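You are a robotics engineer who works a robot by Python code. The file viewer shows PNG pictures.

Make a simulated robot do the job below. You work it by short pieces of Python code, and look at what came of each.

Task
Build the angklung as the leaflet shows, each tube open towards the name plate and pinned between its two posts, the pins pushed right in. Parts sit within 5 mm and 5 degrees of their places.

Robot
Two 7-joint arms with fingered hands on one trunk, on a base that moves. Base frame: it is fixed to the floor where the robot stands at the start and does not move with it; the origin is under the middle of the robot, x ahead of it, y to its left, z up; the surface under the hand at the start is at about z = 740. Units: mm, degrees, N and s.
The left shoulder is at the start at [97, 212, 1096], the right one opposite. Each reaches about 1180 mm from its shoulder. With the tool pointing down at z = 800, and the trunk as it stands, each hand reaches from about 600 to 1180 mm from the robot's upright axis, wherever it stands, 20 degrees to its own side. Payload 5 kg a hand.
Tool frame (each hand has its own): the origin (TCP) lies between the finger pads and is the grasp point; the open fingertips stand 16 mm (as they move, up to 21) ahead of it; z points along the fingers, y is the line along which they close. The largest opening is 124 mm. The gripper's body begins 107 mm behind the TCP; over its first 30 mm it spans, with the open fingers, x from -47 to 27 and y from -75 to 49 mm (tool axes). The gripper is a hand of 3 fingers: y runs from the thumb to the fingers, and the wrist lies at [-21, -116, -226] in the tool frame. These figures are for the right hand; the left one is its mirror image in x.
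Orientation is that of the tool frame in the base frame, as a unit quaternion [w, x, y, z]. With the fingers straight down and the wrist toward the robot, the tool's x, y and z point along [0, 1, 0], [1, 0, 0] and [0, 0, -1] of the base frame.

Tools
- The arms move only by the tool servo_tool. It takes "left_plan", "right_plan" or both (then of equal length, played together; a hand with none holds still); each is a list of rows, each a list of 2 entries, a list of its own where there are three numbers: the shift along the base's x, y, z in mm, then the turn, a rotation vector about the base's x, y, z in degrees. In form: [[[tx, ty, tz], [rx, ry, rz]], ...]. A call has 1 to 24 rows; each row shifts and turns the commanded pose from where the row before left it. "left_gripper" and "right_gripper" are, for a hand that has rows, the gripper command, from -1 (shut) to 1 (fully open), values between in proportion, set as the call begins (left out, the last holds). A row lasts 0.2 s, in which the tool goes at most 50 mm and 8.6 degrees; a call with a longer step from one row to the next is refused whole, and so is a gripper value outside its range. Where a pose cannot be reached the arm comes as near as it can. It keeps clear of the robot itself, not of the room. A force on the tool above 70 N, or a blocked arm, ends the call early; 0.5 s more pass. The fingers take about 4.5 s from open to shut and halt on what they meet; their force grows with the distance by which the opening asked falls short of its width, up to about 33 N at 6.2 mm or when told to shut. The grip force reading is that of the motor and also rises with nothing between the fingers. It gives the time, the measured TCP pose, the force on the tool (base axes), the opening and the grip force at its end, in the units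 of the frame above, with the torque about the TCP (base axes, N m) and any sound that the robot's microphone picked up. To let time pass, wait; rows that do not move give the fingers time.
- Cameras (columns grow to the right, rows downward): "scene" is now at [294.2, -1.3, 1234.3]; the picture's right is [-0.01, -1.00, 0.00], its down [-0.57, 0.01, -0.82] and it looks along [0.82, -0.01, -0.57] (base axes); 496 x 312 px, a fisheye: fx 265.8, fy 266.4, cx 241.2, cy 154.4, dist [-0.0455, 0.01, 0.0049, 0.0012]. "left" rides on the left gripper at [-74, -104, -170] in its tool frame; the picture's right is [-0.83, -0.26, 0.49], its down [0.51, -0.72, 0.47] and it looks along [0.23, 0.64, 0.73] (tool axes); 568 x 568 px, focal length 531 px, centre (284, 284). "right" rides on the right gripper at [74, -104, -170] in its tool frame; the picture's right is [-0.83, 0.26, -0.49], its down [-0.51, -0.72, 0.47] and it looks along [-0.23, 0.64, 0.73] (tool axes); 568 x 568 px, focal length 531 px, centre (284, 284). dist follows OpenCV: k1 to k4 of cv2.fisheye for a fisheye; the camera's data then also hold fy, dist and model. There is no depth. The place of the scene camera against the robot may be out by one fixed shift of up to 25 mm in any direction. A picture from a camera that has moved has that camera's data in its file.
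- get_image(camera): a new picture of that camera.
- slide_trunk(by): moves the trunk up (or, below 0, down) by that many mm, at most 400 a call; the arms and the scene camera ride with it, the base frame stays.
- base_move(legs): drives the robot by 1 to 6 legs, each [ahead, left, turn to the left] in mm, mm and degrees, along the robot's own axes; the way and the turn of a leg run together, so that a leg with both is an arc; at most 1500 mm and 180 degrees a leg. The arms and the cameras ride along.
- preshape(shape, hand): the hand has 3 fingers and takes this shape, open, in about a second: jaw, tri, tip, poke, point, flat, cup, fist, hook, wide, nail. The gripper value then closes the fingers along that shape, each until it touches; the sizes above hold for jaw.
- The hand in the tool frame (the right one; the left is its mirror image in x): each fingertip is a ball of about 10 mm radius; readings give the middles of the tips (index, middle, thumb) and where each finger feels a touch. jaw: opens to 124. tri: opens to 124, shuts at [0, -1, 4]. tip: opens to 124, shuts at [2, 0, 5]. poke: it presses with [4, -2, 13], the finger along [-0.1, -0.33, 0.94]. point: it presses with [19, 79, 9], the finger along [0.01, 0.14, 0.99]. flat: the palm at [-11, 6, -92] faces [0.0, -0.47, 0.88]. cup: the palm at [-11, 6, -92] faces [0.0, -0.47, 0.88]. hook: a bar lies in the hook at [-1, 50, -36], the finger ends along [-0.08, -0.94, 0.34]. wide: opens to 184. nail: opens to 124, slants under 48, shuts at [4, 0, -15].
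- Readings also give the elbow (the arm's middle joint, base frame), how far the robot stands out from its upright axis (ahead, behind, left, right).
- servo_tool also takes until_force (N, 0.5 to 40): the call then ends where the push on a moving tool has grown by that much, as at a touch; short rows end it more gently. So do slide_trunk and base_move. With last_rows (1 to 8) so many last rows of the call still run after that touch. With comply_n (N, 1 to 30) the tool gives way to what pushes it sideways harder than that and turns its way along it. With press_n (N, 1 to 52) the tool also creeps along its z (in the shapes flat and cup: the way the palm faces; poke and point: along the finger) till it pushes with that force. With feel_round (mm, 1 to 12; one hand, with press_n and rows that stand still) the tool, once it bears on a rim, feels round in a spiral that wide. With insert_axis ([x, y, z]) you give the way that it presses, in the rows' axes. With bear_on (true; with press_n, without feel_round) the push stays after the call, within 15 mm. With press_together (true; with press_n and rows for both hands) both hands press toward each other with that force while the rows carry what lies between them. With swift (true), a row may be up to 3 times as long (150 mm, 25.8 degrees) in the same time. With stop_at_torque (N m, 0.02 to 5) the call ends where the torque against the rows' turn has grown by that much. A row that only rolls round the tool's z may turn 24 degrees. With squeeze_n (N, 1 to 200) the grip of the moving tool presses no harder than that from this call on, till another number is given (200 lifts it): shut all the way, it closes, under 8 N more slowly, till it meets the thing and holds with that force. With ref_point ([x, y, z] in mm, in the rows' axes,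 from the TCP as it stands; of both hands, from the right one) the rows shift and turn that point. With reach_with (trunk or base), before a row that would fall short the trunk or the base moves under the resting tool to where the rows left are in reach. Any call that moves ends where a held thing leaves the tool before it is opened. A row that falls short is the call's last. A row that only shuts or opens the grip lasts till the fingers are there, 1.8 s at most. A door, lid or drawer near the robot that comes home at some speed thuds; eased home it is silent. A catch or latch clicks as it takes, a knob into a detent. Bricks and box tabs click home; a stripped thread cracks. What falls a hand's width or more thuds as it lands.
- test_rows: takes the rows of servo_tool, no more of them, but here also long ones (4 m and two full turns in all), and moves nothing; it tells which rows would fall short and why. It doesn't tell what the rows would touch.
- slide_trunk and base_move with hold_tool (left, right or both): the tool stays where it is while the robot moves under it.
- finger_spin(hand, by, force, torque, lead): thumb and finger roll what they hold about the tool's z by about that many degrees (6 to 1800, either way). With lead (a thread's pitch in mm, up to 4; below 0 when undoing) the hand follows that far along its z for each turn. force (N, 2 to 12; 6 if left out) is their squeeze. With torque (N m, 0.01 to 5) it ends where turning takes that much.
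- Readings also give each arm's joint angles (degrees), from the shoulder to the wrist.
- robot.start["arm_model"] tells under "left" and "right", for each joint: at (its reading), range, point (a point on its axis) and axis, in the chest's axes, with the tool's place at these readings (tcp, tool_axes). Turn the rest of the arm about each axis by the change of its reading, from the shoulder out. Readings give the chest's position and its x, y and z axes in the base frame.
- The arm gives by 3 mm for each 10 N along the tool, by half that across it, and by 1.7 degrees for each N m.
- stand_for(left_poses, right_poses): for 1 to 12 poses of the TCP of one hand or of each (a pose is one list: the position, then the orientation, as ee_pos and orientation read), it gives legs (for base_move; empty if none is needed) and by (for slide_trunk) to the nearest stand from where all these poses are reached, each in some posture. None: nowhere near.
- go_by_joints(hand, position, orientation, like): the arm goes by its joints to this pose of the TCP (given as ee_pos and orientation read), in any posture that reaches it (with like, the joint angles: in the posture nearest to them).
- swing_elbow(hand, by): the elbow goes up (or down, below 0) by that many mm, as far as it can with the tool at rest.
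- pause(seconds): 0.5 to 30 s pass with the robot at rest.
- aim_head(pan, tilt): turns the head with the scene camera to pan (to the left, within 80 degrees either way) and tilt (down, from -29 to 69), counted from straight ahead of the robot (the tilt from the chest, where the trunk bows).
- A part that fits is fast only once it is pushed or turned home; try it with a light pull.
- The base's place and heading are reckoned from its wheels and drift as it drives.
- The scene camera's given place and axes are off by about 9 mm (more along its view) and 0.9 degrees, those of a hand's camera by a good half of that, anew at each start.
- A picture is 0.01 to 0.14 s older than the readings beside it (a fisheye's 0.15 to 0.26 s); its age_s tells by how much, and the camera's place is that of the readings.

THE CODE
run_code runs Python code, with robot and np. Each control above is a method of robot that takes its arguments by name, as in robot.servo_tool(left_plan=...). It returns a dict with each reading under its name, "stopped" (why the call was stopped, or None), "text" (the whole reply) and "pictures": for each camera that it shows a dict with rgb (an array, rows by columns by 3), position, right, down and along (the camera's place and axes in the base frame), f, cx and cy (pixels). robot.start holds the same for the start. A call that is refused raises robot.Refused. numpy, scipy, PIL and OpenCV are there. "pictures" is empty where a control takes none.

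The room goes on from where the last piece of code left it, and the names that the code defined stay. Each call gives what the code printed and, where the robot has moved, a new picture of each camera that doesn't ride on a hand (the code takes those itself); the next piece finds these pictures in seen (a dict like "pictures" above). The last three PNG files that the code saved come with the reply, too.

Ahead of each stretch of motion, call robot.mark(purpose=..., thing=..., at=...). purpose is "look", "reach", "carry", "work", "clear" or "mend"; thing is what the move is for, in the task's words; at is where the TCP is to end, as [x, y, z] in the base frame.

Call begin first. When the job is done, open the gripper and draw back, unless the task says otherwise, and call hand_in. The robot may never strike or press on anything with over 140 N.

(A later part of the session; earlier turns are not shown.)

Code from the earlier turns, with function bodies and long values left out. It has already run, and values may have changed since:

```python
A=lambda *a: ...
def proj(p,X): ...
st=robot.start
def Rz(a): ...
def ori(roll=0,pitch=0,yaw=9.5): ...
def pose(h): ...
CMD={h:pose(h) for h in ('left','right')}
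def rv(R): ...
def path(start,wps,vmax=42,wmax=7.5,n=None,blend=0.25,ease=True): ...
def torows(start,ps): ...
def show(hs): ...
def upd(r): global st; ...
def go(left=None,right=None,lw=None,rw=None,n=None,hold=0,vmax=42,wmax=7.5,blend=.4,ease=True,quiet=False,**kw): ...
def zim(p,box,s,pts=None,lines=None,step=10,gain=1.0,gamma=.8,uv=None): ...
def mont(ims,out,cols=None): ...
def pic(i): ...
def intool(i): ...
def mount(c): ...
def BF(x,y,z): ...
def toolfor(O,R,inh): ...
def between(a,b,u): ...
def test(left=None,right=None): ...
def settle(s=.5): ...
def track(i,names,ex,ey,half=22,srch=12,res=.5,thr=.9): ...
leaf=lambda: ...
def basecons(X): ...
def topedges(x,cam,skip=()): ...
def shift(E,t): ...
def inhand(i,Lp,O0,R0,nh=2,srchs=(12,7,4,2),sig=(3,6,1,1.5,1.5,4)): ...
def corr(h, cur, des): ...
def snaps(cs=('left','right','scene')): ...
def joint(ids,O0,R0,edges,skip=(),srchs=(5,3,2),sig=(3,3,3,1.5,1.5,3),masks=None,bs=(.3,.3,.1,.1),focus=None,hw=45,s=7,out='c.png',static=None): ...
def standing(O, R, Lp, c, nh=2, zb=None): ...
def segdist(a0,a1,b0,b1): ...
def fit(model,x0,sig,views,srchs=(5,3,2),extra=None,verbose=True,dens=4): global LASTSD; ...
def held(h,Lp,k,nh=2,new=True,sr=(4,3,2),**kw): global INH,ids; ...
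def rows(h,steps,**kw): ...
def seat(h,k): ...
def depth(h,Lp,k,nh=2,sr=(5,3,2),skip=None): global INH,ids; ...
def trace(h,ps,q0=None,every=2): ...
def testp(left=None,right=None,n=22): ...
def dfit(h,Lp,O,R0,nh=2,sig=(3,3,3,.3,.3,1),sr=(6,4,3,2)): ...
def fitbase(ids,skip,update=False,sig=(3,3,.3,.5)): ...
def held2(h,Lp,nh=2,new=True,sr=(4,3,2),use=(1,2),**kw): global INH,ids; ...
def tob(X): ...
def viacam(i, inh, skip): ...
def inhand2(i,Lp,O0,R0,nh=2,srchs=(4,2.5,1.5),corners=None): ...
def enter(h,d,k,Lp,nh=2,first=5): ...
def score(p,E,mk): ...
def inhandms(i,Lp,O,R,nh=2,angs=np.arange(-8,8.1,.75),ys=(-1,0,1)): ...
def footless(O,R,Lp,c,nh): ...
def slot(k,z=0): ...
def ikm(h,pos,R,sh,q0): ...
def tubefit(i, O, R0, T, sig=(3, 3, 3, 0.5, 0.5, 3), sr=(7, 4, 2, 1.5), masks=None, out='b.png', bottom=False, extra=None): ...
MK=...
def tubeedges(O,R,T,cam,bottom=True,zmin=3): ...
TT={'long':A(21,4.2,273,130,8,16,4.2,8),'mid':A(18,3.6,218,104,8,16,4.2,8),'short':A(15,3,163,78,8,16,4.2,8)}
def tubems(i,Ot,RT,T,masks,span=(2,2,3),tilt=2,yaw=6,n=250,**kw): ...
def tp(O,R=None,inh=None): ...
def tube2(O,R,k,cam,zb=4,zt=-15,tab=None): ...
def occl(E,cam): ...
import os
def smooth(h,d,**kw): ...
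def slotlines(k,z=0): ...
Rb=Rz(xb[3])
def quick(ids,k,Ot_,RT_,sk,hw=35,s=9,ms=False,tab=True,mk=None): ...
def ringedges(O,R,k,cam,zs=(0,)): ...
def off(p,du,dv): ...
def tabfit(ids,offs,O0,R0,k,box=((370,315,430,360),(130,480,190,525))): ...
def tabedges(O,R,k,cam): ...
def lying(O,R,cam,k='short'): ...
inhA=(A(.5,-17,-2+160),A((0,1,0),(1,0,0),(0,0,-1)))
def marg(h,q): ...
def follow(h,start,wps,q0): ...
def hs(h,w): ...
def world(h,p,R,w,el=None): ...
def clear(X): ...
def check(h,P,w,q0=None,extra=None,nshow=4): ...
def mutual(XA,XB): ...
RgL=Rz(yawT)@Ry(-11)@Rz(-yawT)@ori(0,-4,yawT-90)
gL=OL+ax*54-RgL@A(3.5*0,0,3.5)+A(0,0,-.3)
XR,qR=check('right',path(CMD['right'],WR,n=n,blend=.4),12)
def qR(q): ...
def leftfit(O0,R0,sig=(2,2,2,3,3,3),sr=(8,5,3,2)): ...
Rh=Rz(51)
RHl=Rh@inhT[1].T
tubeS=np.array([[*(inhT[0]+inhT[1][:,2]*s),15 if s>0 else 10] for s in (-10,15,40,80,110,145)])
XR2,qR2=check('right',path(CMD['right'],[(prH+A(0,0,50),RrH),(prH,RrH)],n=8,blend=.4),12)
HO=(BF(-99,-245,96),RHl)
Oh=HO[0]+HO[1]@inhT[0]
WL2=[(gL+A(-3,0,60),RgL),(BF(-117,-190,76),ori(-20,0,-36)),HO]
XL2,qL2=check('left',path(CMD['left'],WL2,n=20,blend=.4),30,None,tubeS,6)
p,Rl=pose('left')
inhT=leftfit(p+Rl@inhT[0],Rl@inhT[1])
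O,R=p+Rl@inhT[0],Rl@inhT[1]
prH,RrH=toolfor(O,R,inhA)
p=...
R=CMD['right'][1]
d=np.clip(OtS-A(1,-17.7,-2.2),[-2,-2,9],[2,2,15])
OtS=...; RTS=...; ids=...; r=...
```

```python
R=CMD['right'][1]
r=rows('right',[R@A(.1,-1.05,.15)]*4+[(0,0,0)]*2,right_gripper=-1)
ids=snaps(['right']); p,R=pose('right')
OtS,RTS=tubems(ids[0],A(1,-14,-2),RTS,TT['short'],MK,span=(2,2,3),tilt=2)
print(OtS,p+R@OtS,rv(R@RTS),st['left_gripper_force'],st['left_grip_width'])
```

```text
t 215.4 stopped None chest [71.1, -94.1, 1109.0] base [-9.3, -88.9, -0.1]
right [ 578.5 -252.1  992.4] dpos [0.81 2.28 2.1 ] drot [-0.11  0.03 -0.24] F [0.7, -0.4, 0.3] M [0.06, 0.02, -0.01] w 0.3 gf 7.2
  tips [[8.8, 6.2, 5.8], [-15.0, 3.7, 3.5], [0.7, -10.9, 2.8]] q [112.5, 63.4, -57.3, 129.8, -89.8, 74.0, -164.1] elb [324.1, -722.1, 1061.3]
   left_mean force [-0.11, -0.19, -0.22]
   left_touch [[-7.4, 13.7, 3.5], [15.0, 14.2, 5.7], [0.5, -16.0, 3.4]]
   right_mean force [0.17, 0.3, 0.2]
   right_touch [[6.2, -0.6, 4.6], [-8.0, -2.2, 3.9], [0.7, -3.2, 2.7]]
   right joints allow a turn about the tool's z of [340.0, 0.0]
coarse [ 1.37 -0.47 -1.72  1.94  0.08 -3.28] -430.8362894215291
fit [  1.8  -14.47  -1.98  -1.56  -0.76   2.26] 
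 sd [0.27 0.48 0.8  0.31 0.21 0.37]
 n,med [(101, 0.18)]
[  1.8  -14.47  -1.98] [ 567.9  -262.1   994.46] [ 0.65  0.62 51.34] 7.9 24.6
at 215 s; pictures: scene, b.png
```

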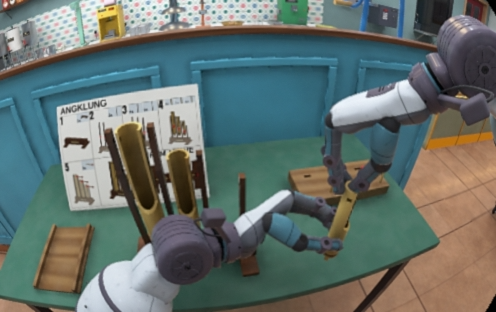

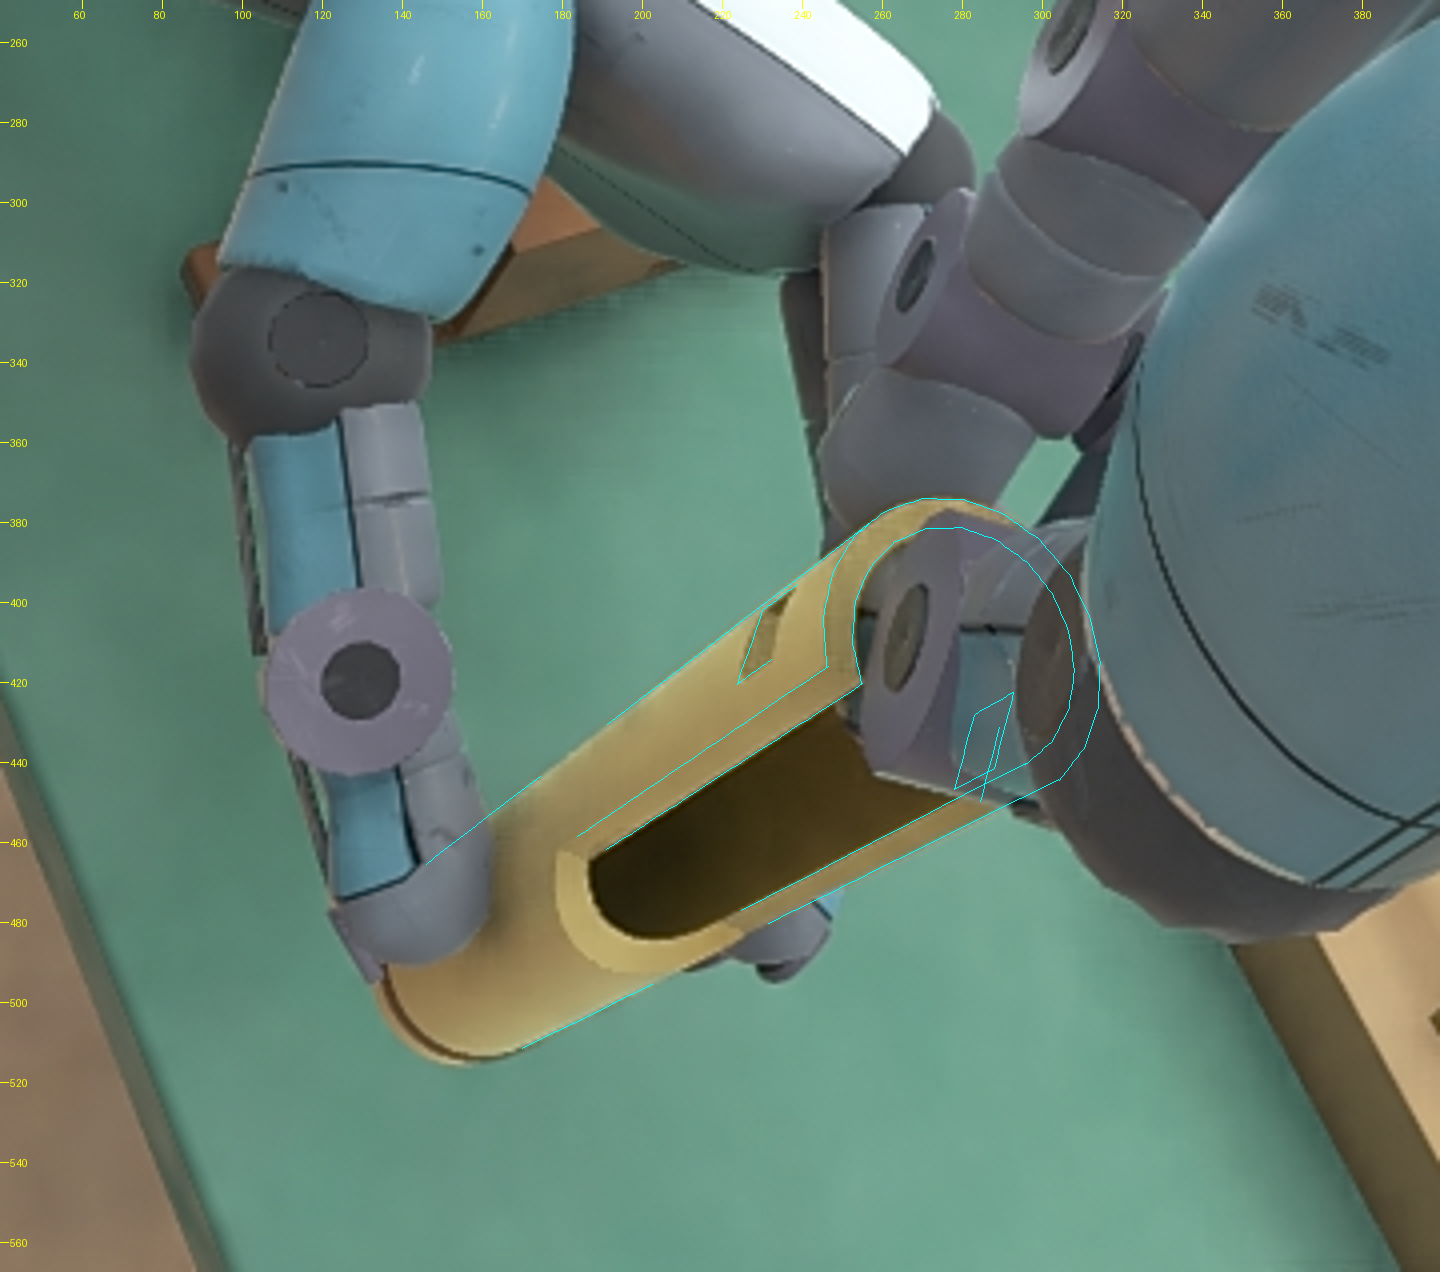

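```python
r=go(left=[],lw=46,n=1)
show(['right'])
ids=snaps(['right']); p,R=pose('right')
OtS,RTS=tubems(ids[0],OtS,RTS,TT['short'],MK,span=(2,2,3),tilt=4)
print(OtS,p+R@OtS,rv(R@RTS))
inhL=(OtS-RTS[:,2]*160,RTS)
pl,Rl=CMD['left']; VL=(A(522,65,883),ori(-60,0,3))
WL=[(pl-Rl[:,2]*45+A(-6,0,0),Rl),(BF(-128,-80,100),ori(-72,0,-8)),VL]
WR=[tp(BF(-20,-235,40),Rz(35)),tp(BF(80,-150,36),Rz(15)),tp(BF(80,-66,33)),tp(BF(0,-66,27))]
n=20
tubeR=np.array([[*(inhL[0]+RTS[:,2]*s),15 if s>0 else 10] for s in (-10,15,40,80,110,145)])
XL,_=check('left',path(CMD['left'],WL,n=12,blend=.4),46,None,None,6)
Xr0=np.c_[tubeR[:,:3]@R.T+p,tubeR[:,3]]; print(mutual([world('left',*a,46) for a in path(CMD['left'],WL,n=60,blend=.4)[:14]],[Xr0]*14))
XR,_=check('right',path(CMD['right'],WR,n=n,blend=.4),0,None,tubeR,6); print(mutual([XL[-1]]*n,XR))
testp(WL,WR)
```

```text
t 216.8 stopped None chest [71.1, -94.1, 1109.0] base [-9.3, -88.9, -0.1]
left [ 570.2 -256.9  890. ] dpos [-0.9   3.59 -0.39] drot [ 0.08 -0.13 -0.2 ] F [0.1, -0.1, -0.8] M [-0.02, -0.02, 0.0] w 44.9 gf 0.0
  tips [[-8.4, 31.8, 4.9], [15.8, 33.2, 4.5], [0.2, -33.5, 3.5]] q [57.6, 23.3, -36.2, 125.2, 58.5, -46.7, 67.1] elb [281.7, 287.7, 694.5]
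   left_mean force [-0.01, 0.03, -0.21]
   right_mean force [-0.06, 0.04, 0.1]
   right_touch [[6.0, -1.5, 4.0], [-8.9, -2.0, 3.7], [2.7, -4.7, 2.5]]
   left joints allow a turn about the tool's z of [20.0, -120.0]
t 216.8 stopped None chest [71.1, -94.1, 1109.0] base [-9.3, -88.9, -0.1]
right [ 578.6 -252.2  992.2] dpos [0.91 2.18 1.9 ] drot [-0.11  0.03 -0.03] F [-0.4, 0.5, -0.1] M [-0.01, 0.02, 0.01] w 0.2 gf 7.8
  tips [[9.2, 6.0, 3.5], [-15.0, 3.7, 3.5], [0.7, -10.9, 2.8]] q [112.5, 63.4, -57.3, 129.8, -89.7, 74.0, -164.2] elb [324.1, -722.1, 1061.3]
   left_mean force [-0.01, 0.03, -0.21]
   right_mean force [-0.06, 0.04, 0.1]
   right_touch [[6.0, -1.5, 4.0], [-8.9, -2.0, 3.7], [2.7, -4.7, 2.5]]
   left joints allow a turn about the tool's z of [20.0, -120.0]
coarse [ 0.07  1.1  -0.65  1.72 -1.69 -5.4 ] -442.92624955019187
fit [  1.57 -14.07  -2.51  -0.52   0.01   2.02] 
 sd [0.28 0.49 0.83 0.31 0.17 0.35]
 n,med [(103, 0.14)]
[  1.57 -14.07  -2.51] [ 568.48 -262.08  994.78] [-1.45  1.02 54.94]
left err 1.1 margin 1.0 [ 20.  65.   6. 143.  67. -36.  70.] [('p4', (-1, 15, 2)), ('t66', (12, 2, 9)), ('p1', (20, 7, 10)), ('p3', (22, 15, 3)), ('t0', (22, 9, 5)), ('p2', (31, 7, 8))]
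[10, 10, 12, 14, 16, 18, 20, 23, 26, 28, 31, 34, 38, 42]
right err 0 margin 9.0 [ 120.   32.  -70.  123. -123.   99. -102.] [('beam', (7, 32, 19)), ('p3', (13, 33, 18)), ('p4', (13, 33, 18)), ('t0', (33, 33, 18)), ('foot', (54, 32, 18)), ('table', (61, 32, 19))]
[294, 293, 292, 289, 285, 280, 272, 263, 254, 247, 240, 230, 216, 198, 181, 165, 151, 138, 130, 127]
every row is in reach
left fingertips at the last pose, as now bent (base frame): [[554.0, 59.0, 887.0], [555.0, 71.0, 865.0], [488.0, 61.0, 880.0]]
right fingertips at the last pose, as now bent (base frame): [[659.0, -57.0, 977.0], [659.0, -81.0, 976.0], [643.0, -68.0, 977.0]]
at 217 s; pictures: scene, b.png
```

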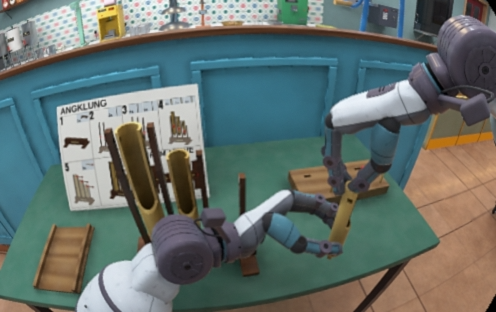

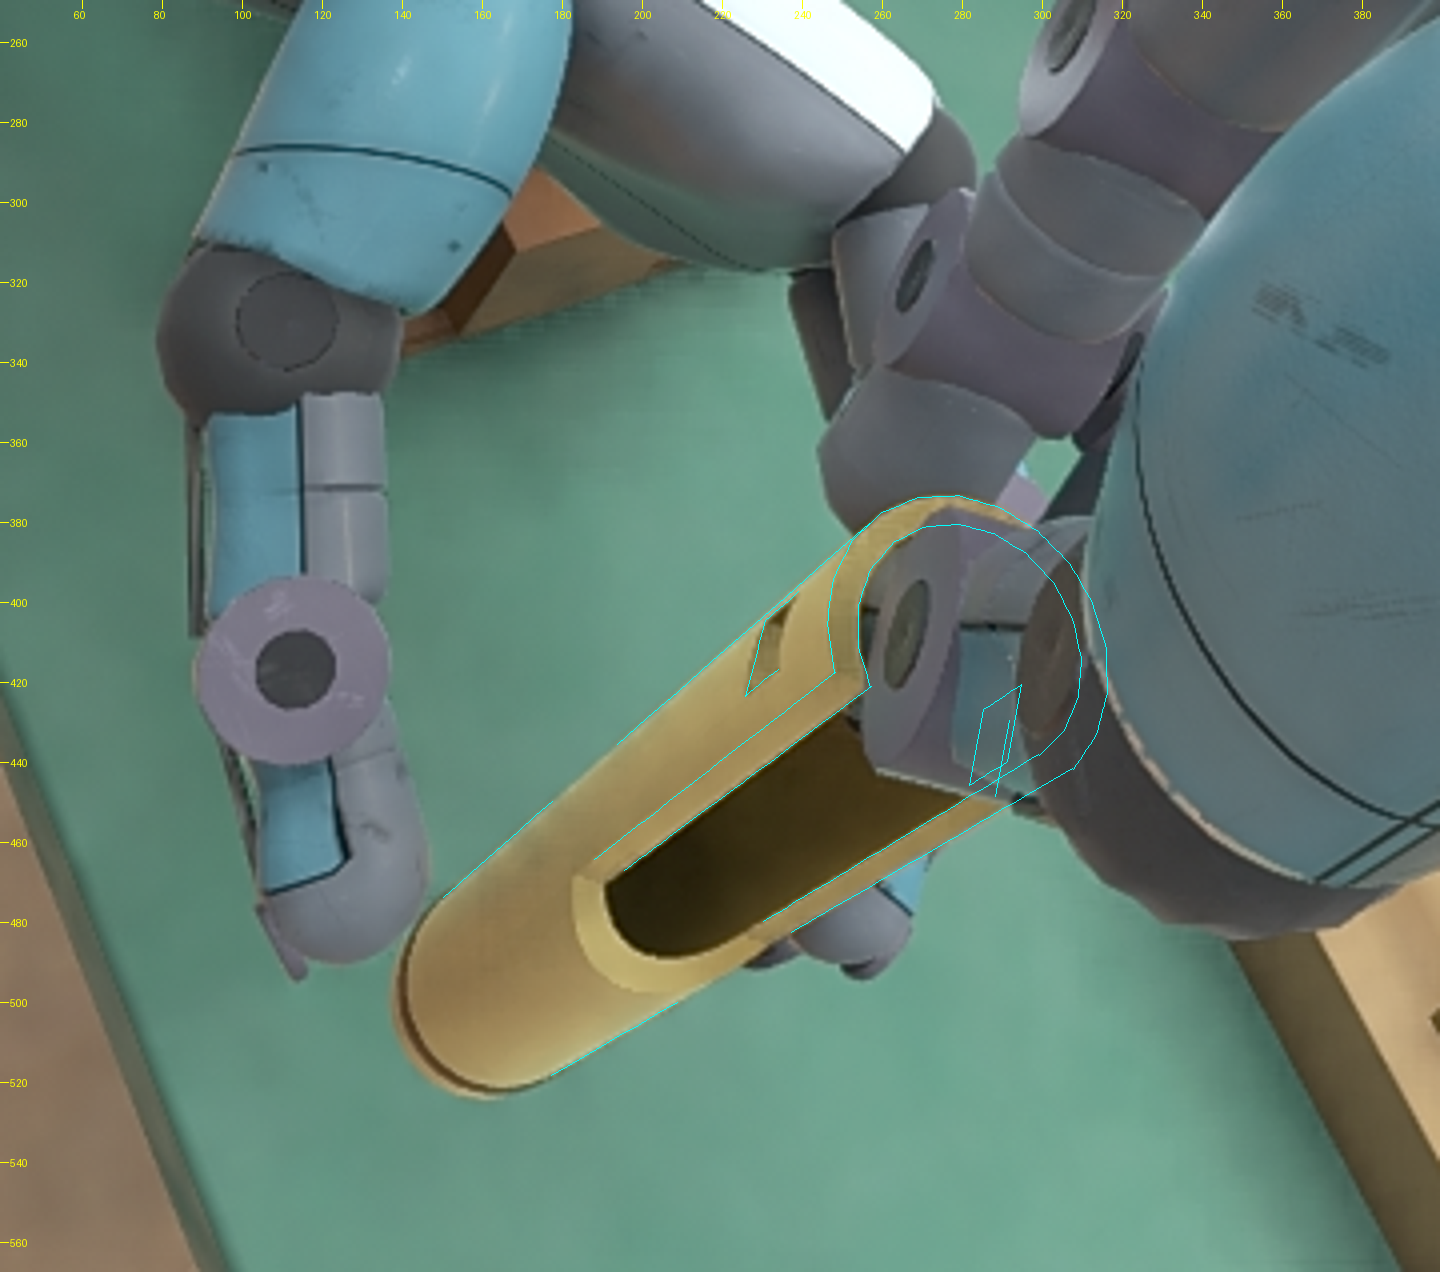

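```python
VL=(BF(-108,85,88),ori(-60,0,3))
WL=[(pl+Rb@A(3,28,5),Rl),(BF(-135,-165,102),ori(-74,0,-6)),(BF(-120,-40,95),ori(-66,0,1)),VL]
PL=path(CMD['left'],WL,n=13,blend=.4)
XL,_=check('left',PL,46,None,None,6)
print(mutual([world('left',*a,46) for a in path(CMD['left'],WL,n=70,blend=.4)[:16]],[Xr0]*16))
PR=[CMD['right']]*3+path(CMD['right'],WR,n=17,blend=.4); PR+=[PR[-1]]*2; PL+=[PL[-1]]*(len(PR)-len(PL))
XL,_=check('left',PL,46); XR,_=check('right',PR,0,None,tubeR,6); print(mutual(XL,XR))
print(robot.test_rows(left_plan=torows(CMD['left'],PL),right_plan=torows(CMD['right'],PR))['text'])
def camat(h,p,R):
    pt=dict(intool('L95' if h=='left' else 'R95'))
    pt['position']=p+R@pt['position']
    for k in ('right','down','along'): pt[k]=R@pt[k]
    return pt
print([proj(camat('left',*VL),slot(3,z)).round() for z in (0,160)])
```

```text
left err 15.1 margin 1.0 [ 118.   91. -105.  143.   42.  -12.  104.] [('p4', (16, 15, 1)), ('t66', (24, 8, 9)), ('t0', (32, 9, 6)), ('p1', (34, 7, 11)), ('table', (36, 26, 0)), ('p2', (40, 8, 8))]
[9, 9, 9, 10, 11, 11, 11, 12, 12, 13, 15, 17, 19, 23, 26, 30]
left err 15.1 margin 1.0 [ 96.  91. -83. 143.  40. -11. 106.] [('p4', (16, 15, 1)), ('t66', (24, 8, 9)), ('t0', (32, 9, 6)), ('p1', (34, 7, 11))]
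right err 0 margin 7.0 [ 118.   31.  -68.  123. -124.  101. -103.] [('beam', (7, 32, 19)), ('p3', (13, 33, 18)), ('p4', (13, 33, 18)), ('t0', (33, 33, 19)), ('foot', (54, 32, 19)), ('table', (61, 32, 19))]
[10, 13, 23, 47, 76, 107, 138, 166, 190, 210, 230, 242, 241, 225, 205, 186, 167, 150, 139, 134, 134, 134]
left hand would fall short: row 7, 8, 9 (row 7: joint 4 at its end (1 is at the shoulder); short by 11.0 mm and 1.0 degrees; the last pose is in reach with the trunk moved by 50.0 mm; with reach_with the robot looks for a place from which the rows are in reach)
left fingertips at the last pose, as now bent (base frame): [[540.0, 57.0, 887.0], [540.0, 70.0, 865.0], [474.0, 59.0, 879.0]]
right fingertips at the last pose, as now bent (base frame): [[659.0, -57.0, 977.0], [659.0, -81.0, 976.0], [643.0, -68.0, 977.0]]
[array([328., 323.]), array([471., 151.])]
at 217 s; pictures: scene
```

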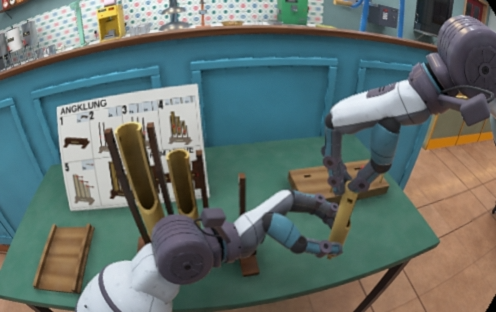

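```python
VL=(BF(-108,100,80),ori(-62,0,-1))
WL=[(pl+Rb@A(3,28,4),Rl),(BF(-137,-165,92),ori(-76,0,-10)),(BF(-124,-40,78),ori(-70,0,-7)),VL]
PL=path(CMD['left'],WL,n=13,blend=.4); PL+=[PL[-1]]*(len(PR)-len(PL))
XL,_=check('left',PL,46,None,None,6); print(mutual(XL,XR))
tx=robot.test_rows(left_plan=torows(CMD['left'],PL),right_plan=torows(CMD['right'],PR))['text']; print(tx)
print([proj(camat('left',*VL),slot(3,z)).round() for z in (0,160)])
mc=min(v[0] for X in XL for v in clear(X).values()); print(mc)
if tx.startswith('every') and mc>=12:
    robot.mark(purpose='mend',thing='short tube',at=tp(BF(0,-66,0))[0].round(0).tolist())
    r=upd(robot.servo_tool(left_plan=torows(CMD['left'],PL),right_plan=torows(CMD['right'],PR)))
    CMD['left']=PL[-1]; CMD['right']=PR[-1]; show(['left','right'])
    ids=snaps(); print(ids)
    OtS,RTS,Om,Rm=quick(ids,'short',OtS,RTS,['t1','t2','t3'],ms=True)
    def bx(i): u,v=proj(pic(i),slot(3,0)); return (u-25,v-30,u+35,v+15) if i[0]=='L' else (u-28,v-22,u+32,v+23)
    mont([zim(pic(i),bx(i),14,lines=slotlines(3),gain=1.5) for i in ids[:2]],'a.png',2)
```

```text
left err 0 margin 2.0 [ 14.  60.  12. 141.  81. -38.  54.] [('p4', (15, 15, 1)), ('t66', (19, 9, 8)), ('t0', (26, 9, 6)), ('p1', (31, 9, 9)), ('p2', (35, 9, 7)), ('table', (36, 26, 0))]
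[10, 13, 24, 50, 80, 111, 143, 171, 197, 219, 240, 253, 252, 235, 215, 195, 177, 161, 151, 146, 146, 146]
every row is in reach
left fingertips at the last pose, as now bent (base frame): [[537.0, 70.0, 879.0], [538.0, 82.0, 857.0], [471.0, 76.0, 871.0]]
right fingertips at the last pose, as now bent (base frame): [[659.0, -57.0, 977.0], [659.0, -81.0, 976.0], [643.0, -68.0, 977.0]]
[array([328., 309.]), array([473., 140.])]
15
t 221.4 stopped None chest [71.4, -94.1, 1108.4] base [-9.3, -88.9, -0.1]
left [506.3  78.3 872.6] dpos [ 1.38  0.08 -1.79] drot [-0.12  0.    0.06] F [0.4, -1.1, -0.4] M [-0.02, 0.0, 0.01] w 45.0 gf 0.1
  tips [[-9.3, 32.5, 4.9], [15.8, 33.2, 4.5], [0.2, -33.5, 3.5]] q [10.4, 67.9, 11.7, 140.8, 81.3, -29.4, 55.8] elb [45.3, 564.6, 926.6]
right [654.2 -67.7 980.6] dpos [1.01 0.05 1.45] drot [0.16 0.05 0.07] F [0.1, -0.4, 0.2] M [-0.01, 0.05, 0.02] w 0.2 gf 4.0
  tips [[8.3, 5.1, 4.5], [-16.2, 4.0, 4.3], [0.4, -11.9, 3.5]] q [120.5, 31.6, -70.1, 122.9, -122.7, 99.0, -102.2] elb [510.4, -529.8, 1071.8]
   left_mean force [-0.29, 0.16, -0.43]
   right_mean force [-0.38, -0.48, -0.36]
   right_touch [[4.6, -2.2, 5.0], None, [3.8, -6.0, 2.9]]
   left joints allow a turn about the tool's z of [220.0, -20.0]
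   right joints allow a turn about the tool's z of [290.0, -60.0]
['L105', 'R105', 'S105']
coarse [-0.28 -0.15  1.97 -0.91 -0.63  0.61] -433.5532959455723
fit [  1.24 -15.11  -1.2   -0.53   0.25  -0.14] 
 sd [0.3  0.52 0.89 0.33 0.2  0.35]
 n,med [(103, 0.22)]
kin [  3.77 -67.22  27.18] [-0.31 -1.36 -0.47]
 n,med [(198, 0.21), (139, 0.25), (98, 0.28)]
in base frame [  4.63 -66.58  27.47] rot [-0.46 -1.42 -0.33] view shifts [ 0.88 -1.34  0.48  0.98 -0.38 -0.22 -0.19 -0.45 -0.62]
tab [  5.08 -66.73   9.47] top [  0.68 -65.27 187.41]
at 221 s; pictures: scene, b.png, c.png, a.png
```

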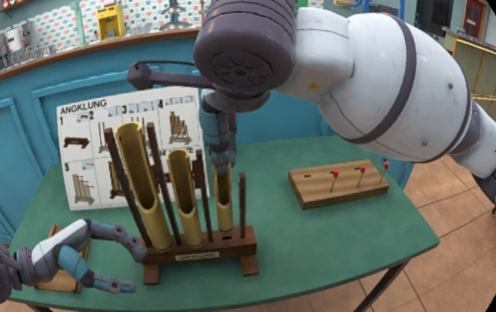

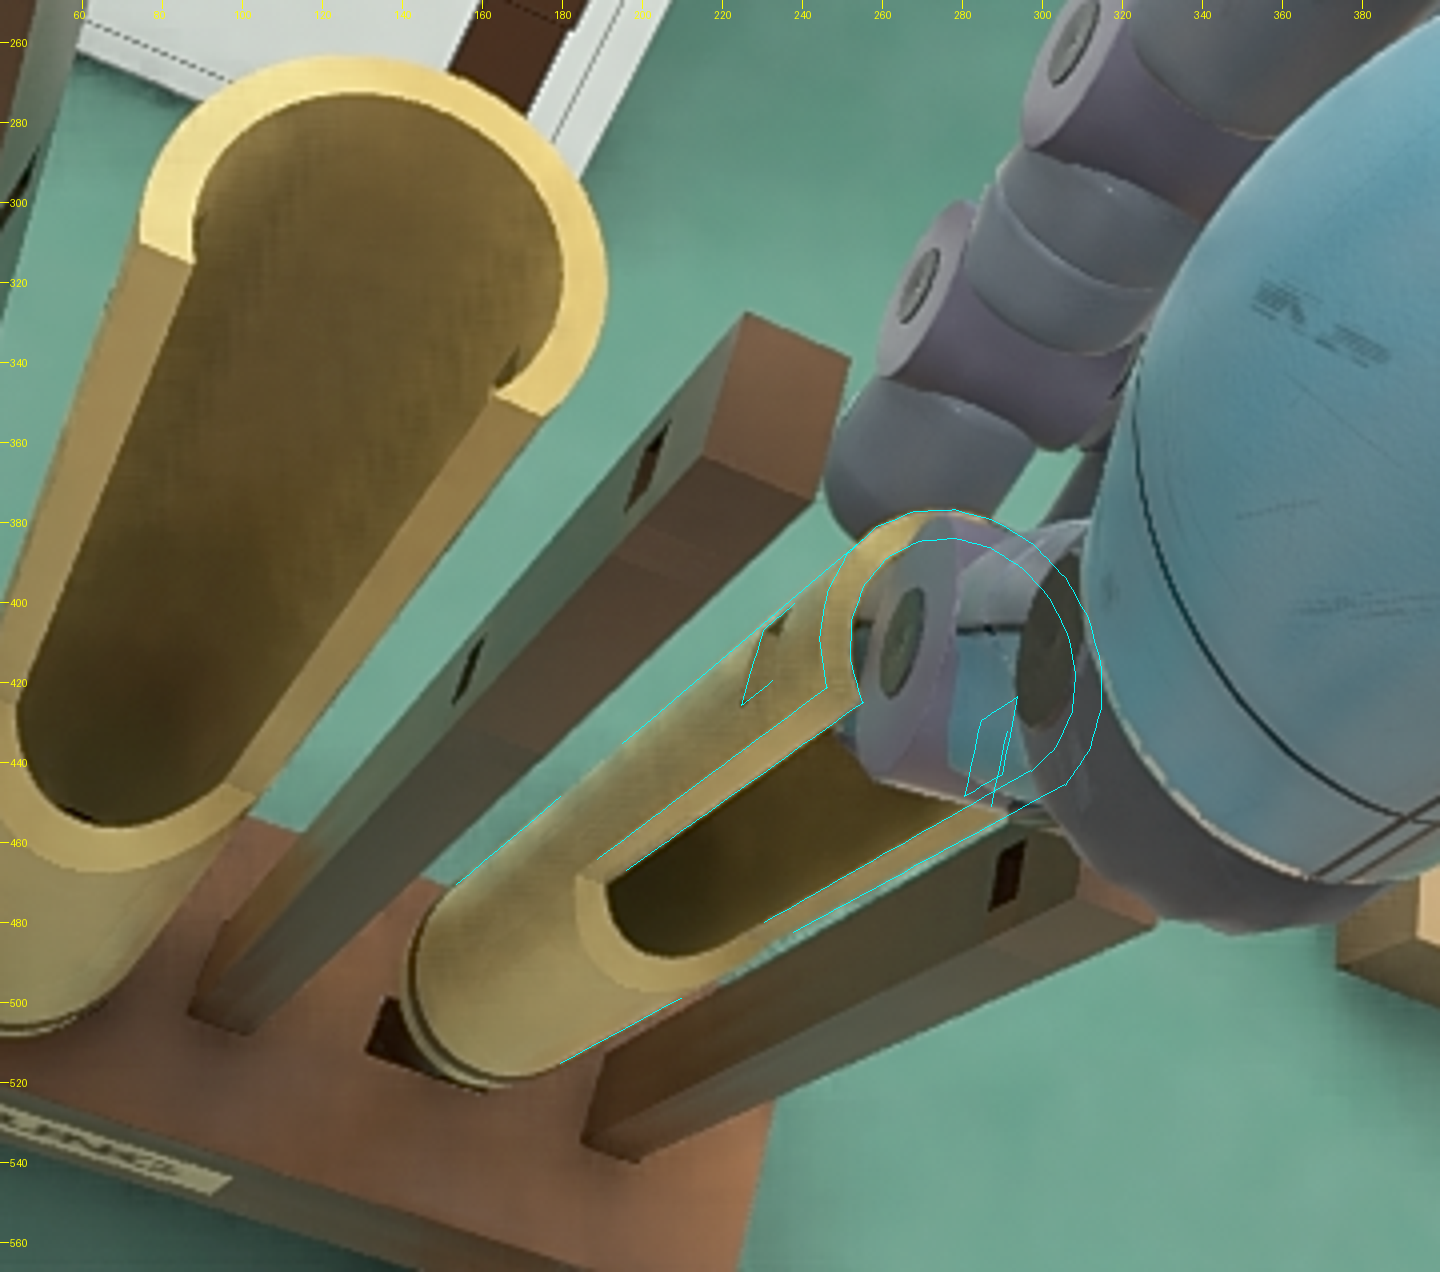

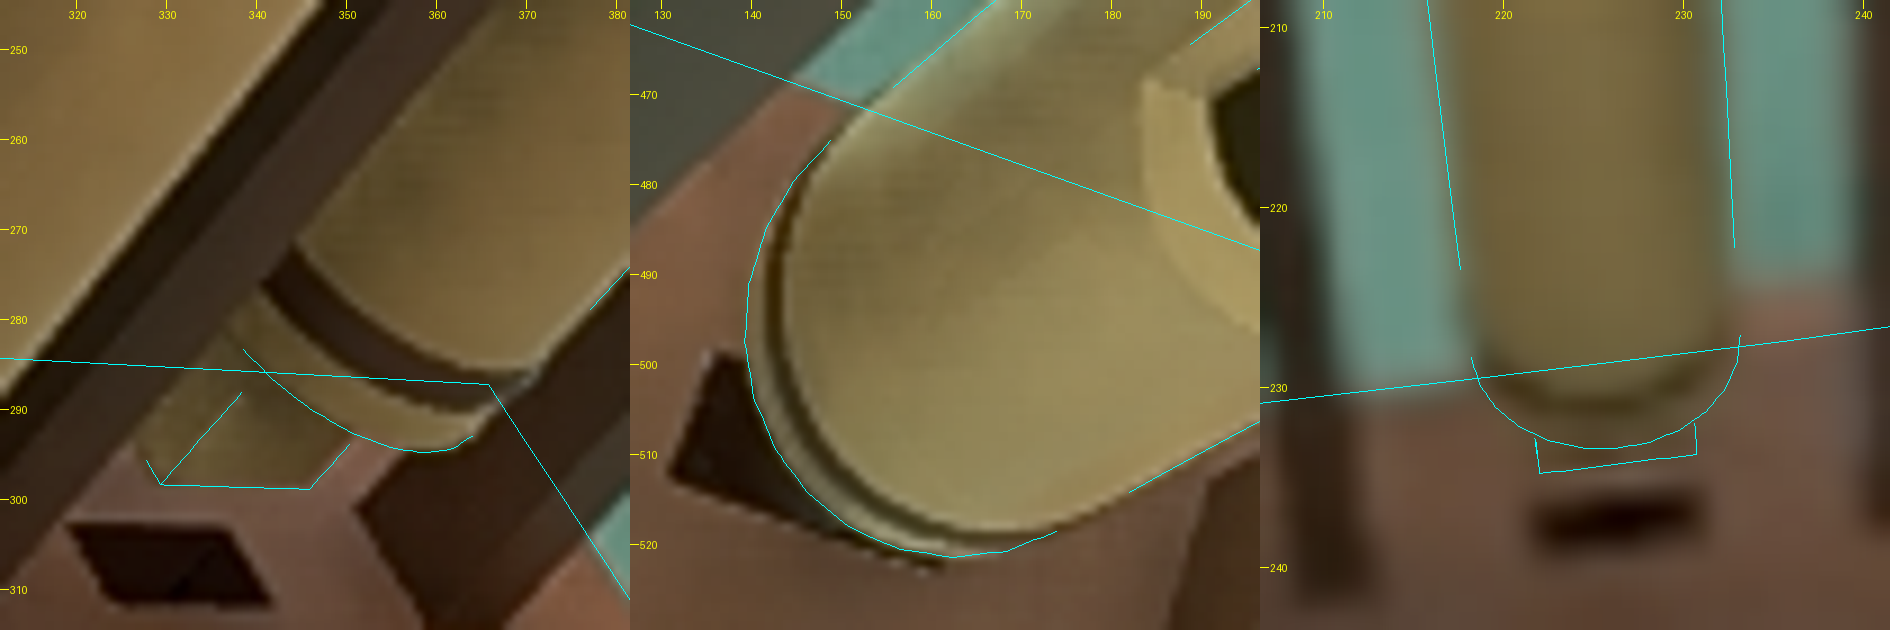

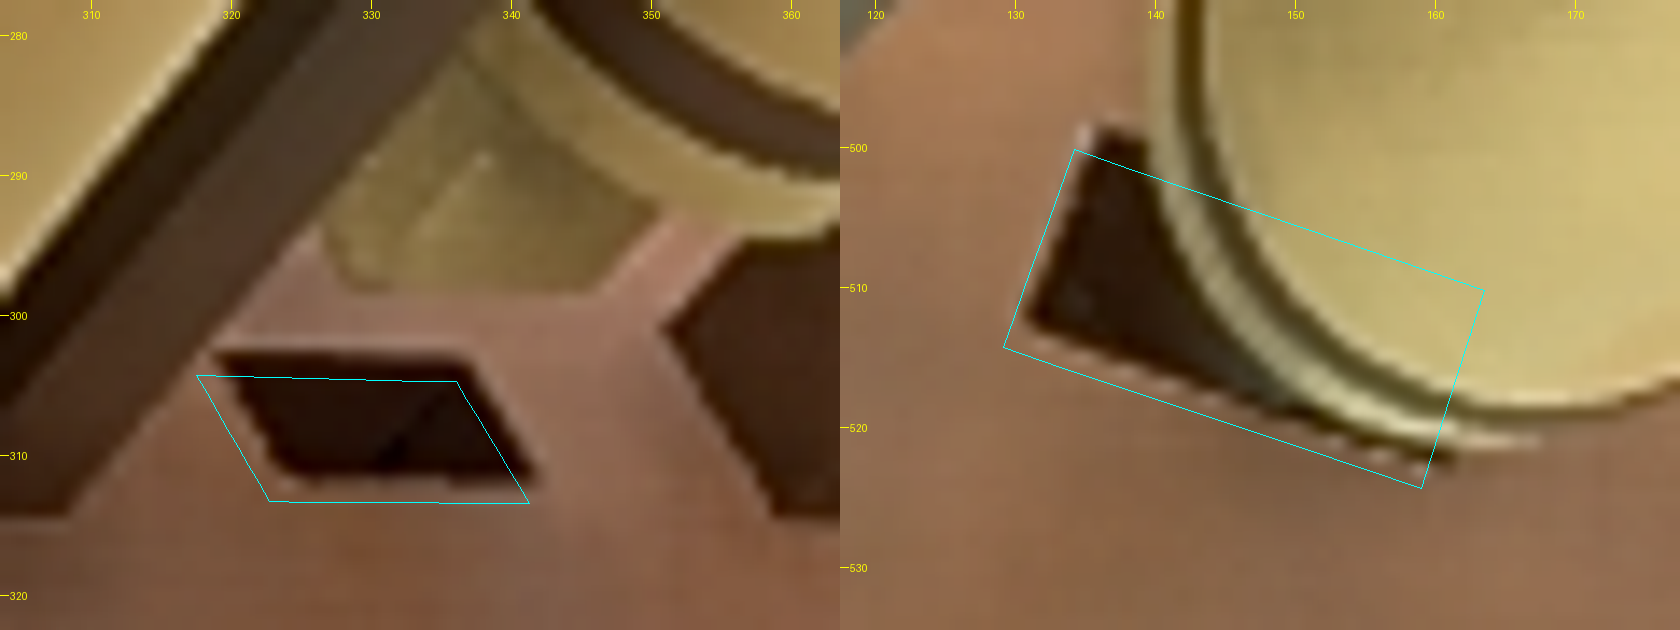

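```python
t=corr('right',(BF(4.2,-67.0,27.8),Rm),(BF(0,-66,22.3),Rb))
r=go(right=[t],n=5,vmax=2,wmax=.5,hold=1)
ids=snaps(); print(ids)
OtS,RTS,Om,Rm=quick(ids,'short',OtS,RTS,['t1','t2','t3'],ms=True); os.remove('b.png')
mont([zim(pic(i),bx(i),14,lines=slotlines(3),gain=1.5) for i in ids[:2]],'a.png',2)
pL=pic(ids[0]); print([proj(pL,slot(3,0)+Rb@e)-proj(pL,slot(3,0)) for e in np.eye(3)])
```

```text
t 222.7 stopped None chest [71.2, -94.2, 1108.4] base [-9.3, -88.9, -0.1]
right [653.1 -67.3 973.9] dpos [0.15 0.7  0.59] drot [-0.12 -0.13  0.25] F [0.0, -0.2, -0.1] M [0.01, 0.01, 0.0] w 0.2 gf 3.4
  tips [[8.3, 5.1, 4.5], [-16.2, 4.0, 4.3], [1.6, -12.6, 3.5]] q [120.0, 31.8, -70.1, 122.6, -122.0, 98.5, -102.8] elb [509.0, -531.4, 1067.9]
   right_touch [[4.6, -2.1, 4.5], None, [4.3, -5.8, 2.7]]
   right joints allow a turn about the tool's z of [290.0, -60.0]
['L106', 'R106', 'S106']
coarse [ 1.31 -0.88 -2.37  1.64 -1.    0.09] -424.8567121579563
fit [  1.8  -15.46  -1.9   -0.73   0.07   0.24] 
 sd [0.3  0.52 0.92 0.34 0.18 0.35]
 n,med [(106, 0.19)]
kin [ -3.89 -68.17  21.54] [-1.01  0.9  -0.25]
 n,med [(205, 0.23), (154, 0.2), (101, 0.29)]
in base frame [ -2.51 -69.69  20.95] rot [-1.31  0.57  0.32] view shifts [ 0.84 -0.97  0.62  0.12 -0.77  0.25 -0.13 -1.13 -0.5 ]
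tab [ -2.68 -70.11   2.96] top [ -0.93 -66.04 180.9 ]
[array([-0.59, -1.  ]), array([-0.92, -0.01]), array([ 0.72, -0.84])]
at 223 s; pictures: scene, c.png, a.png
```

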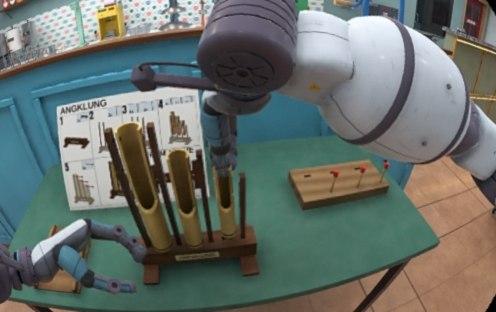

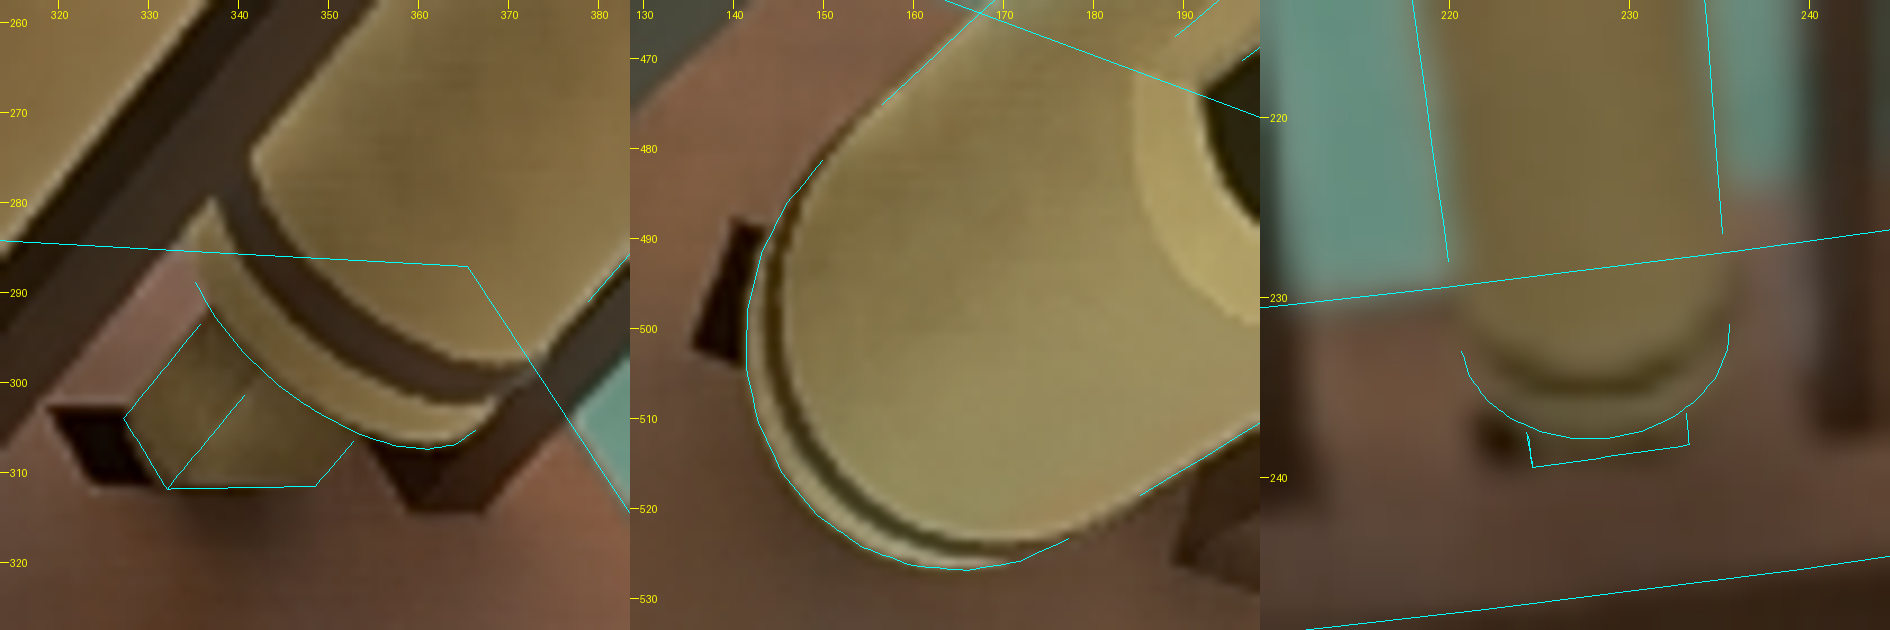

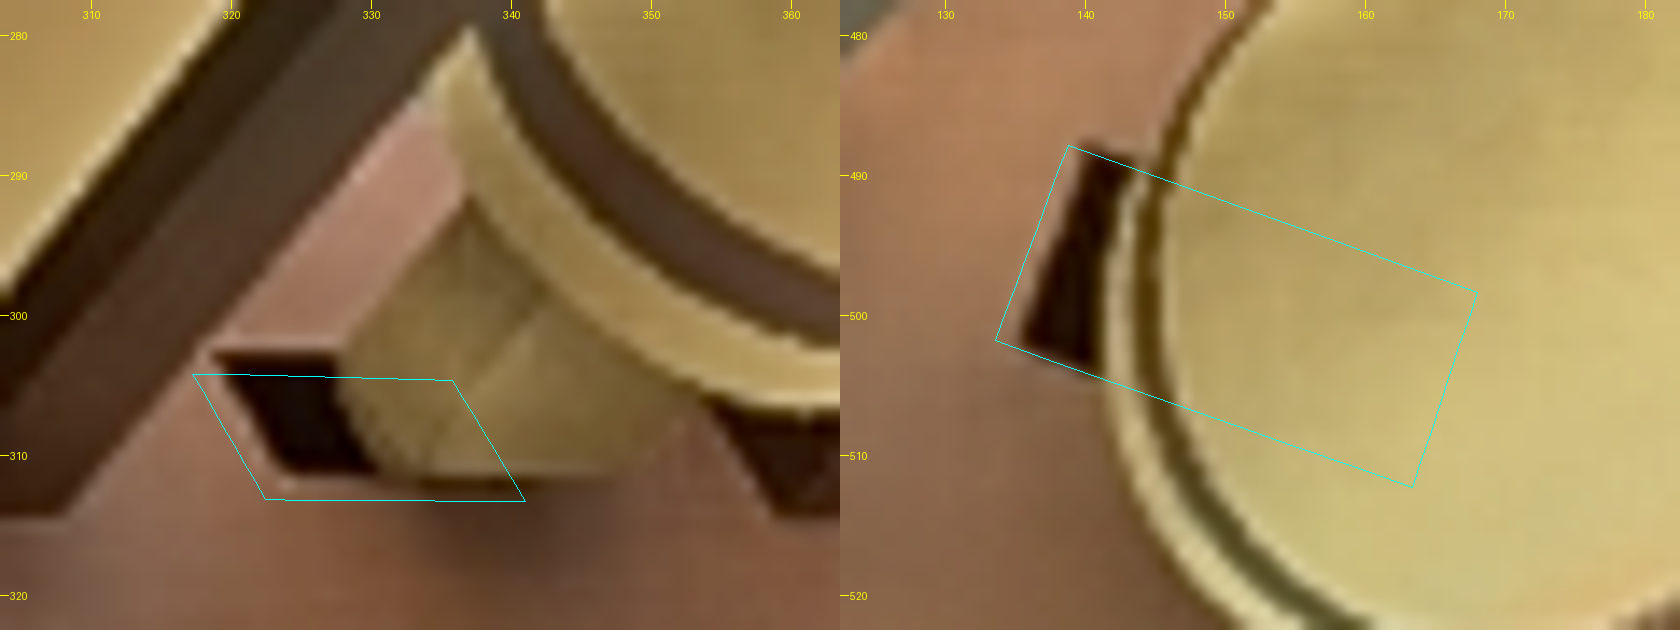

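```python
r=smooth('right',(2.9,3.9,.3))
ids=snaps(); print(ids)
OtS,RTS,Om,Rm=quick(ids,'short',OtS,RTS,['t1','t2','t3'],ms=True); os.remove('b.png')
mont([zim(pic(i),bx(i),14,lines=slotlines(3),gain=1.5) for i in ids[:2]],'a.png',2)
```

```text
t 224.0 stopped None chest [71.2, -94.1, 1108.4] base [-9.3, -88.9, -0.1]
right [656.5 -62.9 974.9] dpos [1.34 0.77 1.29] drot [-0.12 -0.13  0.25] F [1.0, 0.5, -0.3] M [0.03, 0.02, 0.0] w 0.2 gf 3.8
  tips [[8.3, 5.1, 4.5], [-16.2, 4.0, 4.3], [1.6, -12.6, 3.5]] q [120.2, 31.2, -70.2, 121.9, -122.1, 98.5, -102.9] elb [509.8, -526.8, 1069.4]
   right_touch [[5.6, -2.3, 4.6], None, [4.0, -5.8, 1.9]]
   right joints allow a turn about the tool's z of [290.0, -60.0]
['L107', 'R107', 'S107']
coarse [ 0.92 -0.56 -1.08  1.3   0.07 -0.26] -449.04105773744664
fit [  1.58 -15.02  -1.28  -1.02  -0.41   0.13] 
 sd [0.29 0.5  0.88 0.34 0.18 0.36]
 n,med [(101, 0.22)]
kin [ -0.2  -65.52  21.94] [-1.33  1.2  -0.11]
 n,med [(192, 0.25), (103, 0.26), (99, 0.35)]
in base frame [  1.66 -65.72  21.75] rot [-1.82  0.53  0.48] view shifts [ 0.51 -1.25  0.83  0.23 -0.83  0.15  0.04 -1.83 -0.49]
tab [  1.49 -66.29   3.76] top [  3.13 -60.63 181.66]
at 224 s; pictures: scene, c.png, a.png
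```

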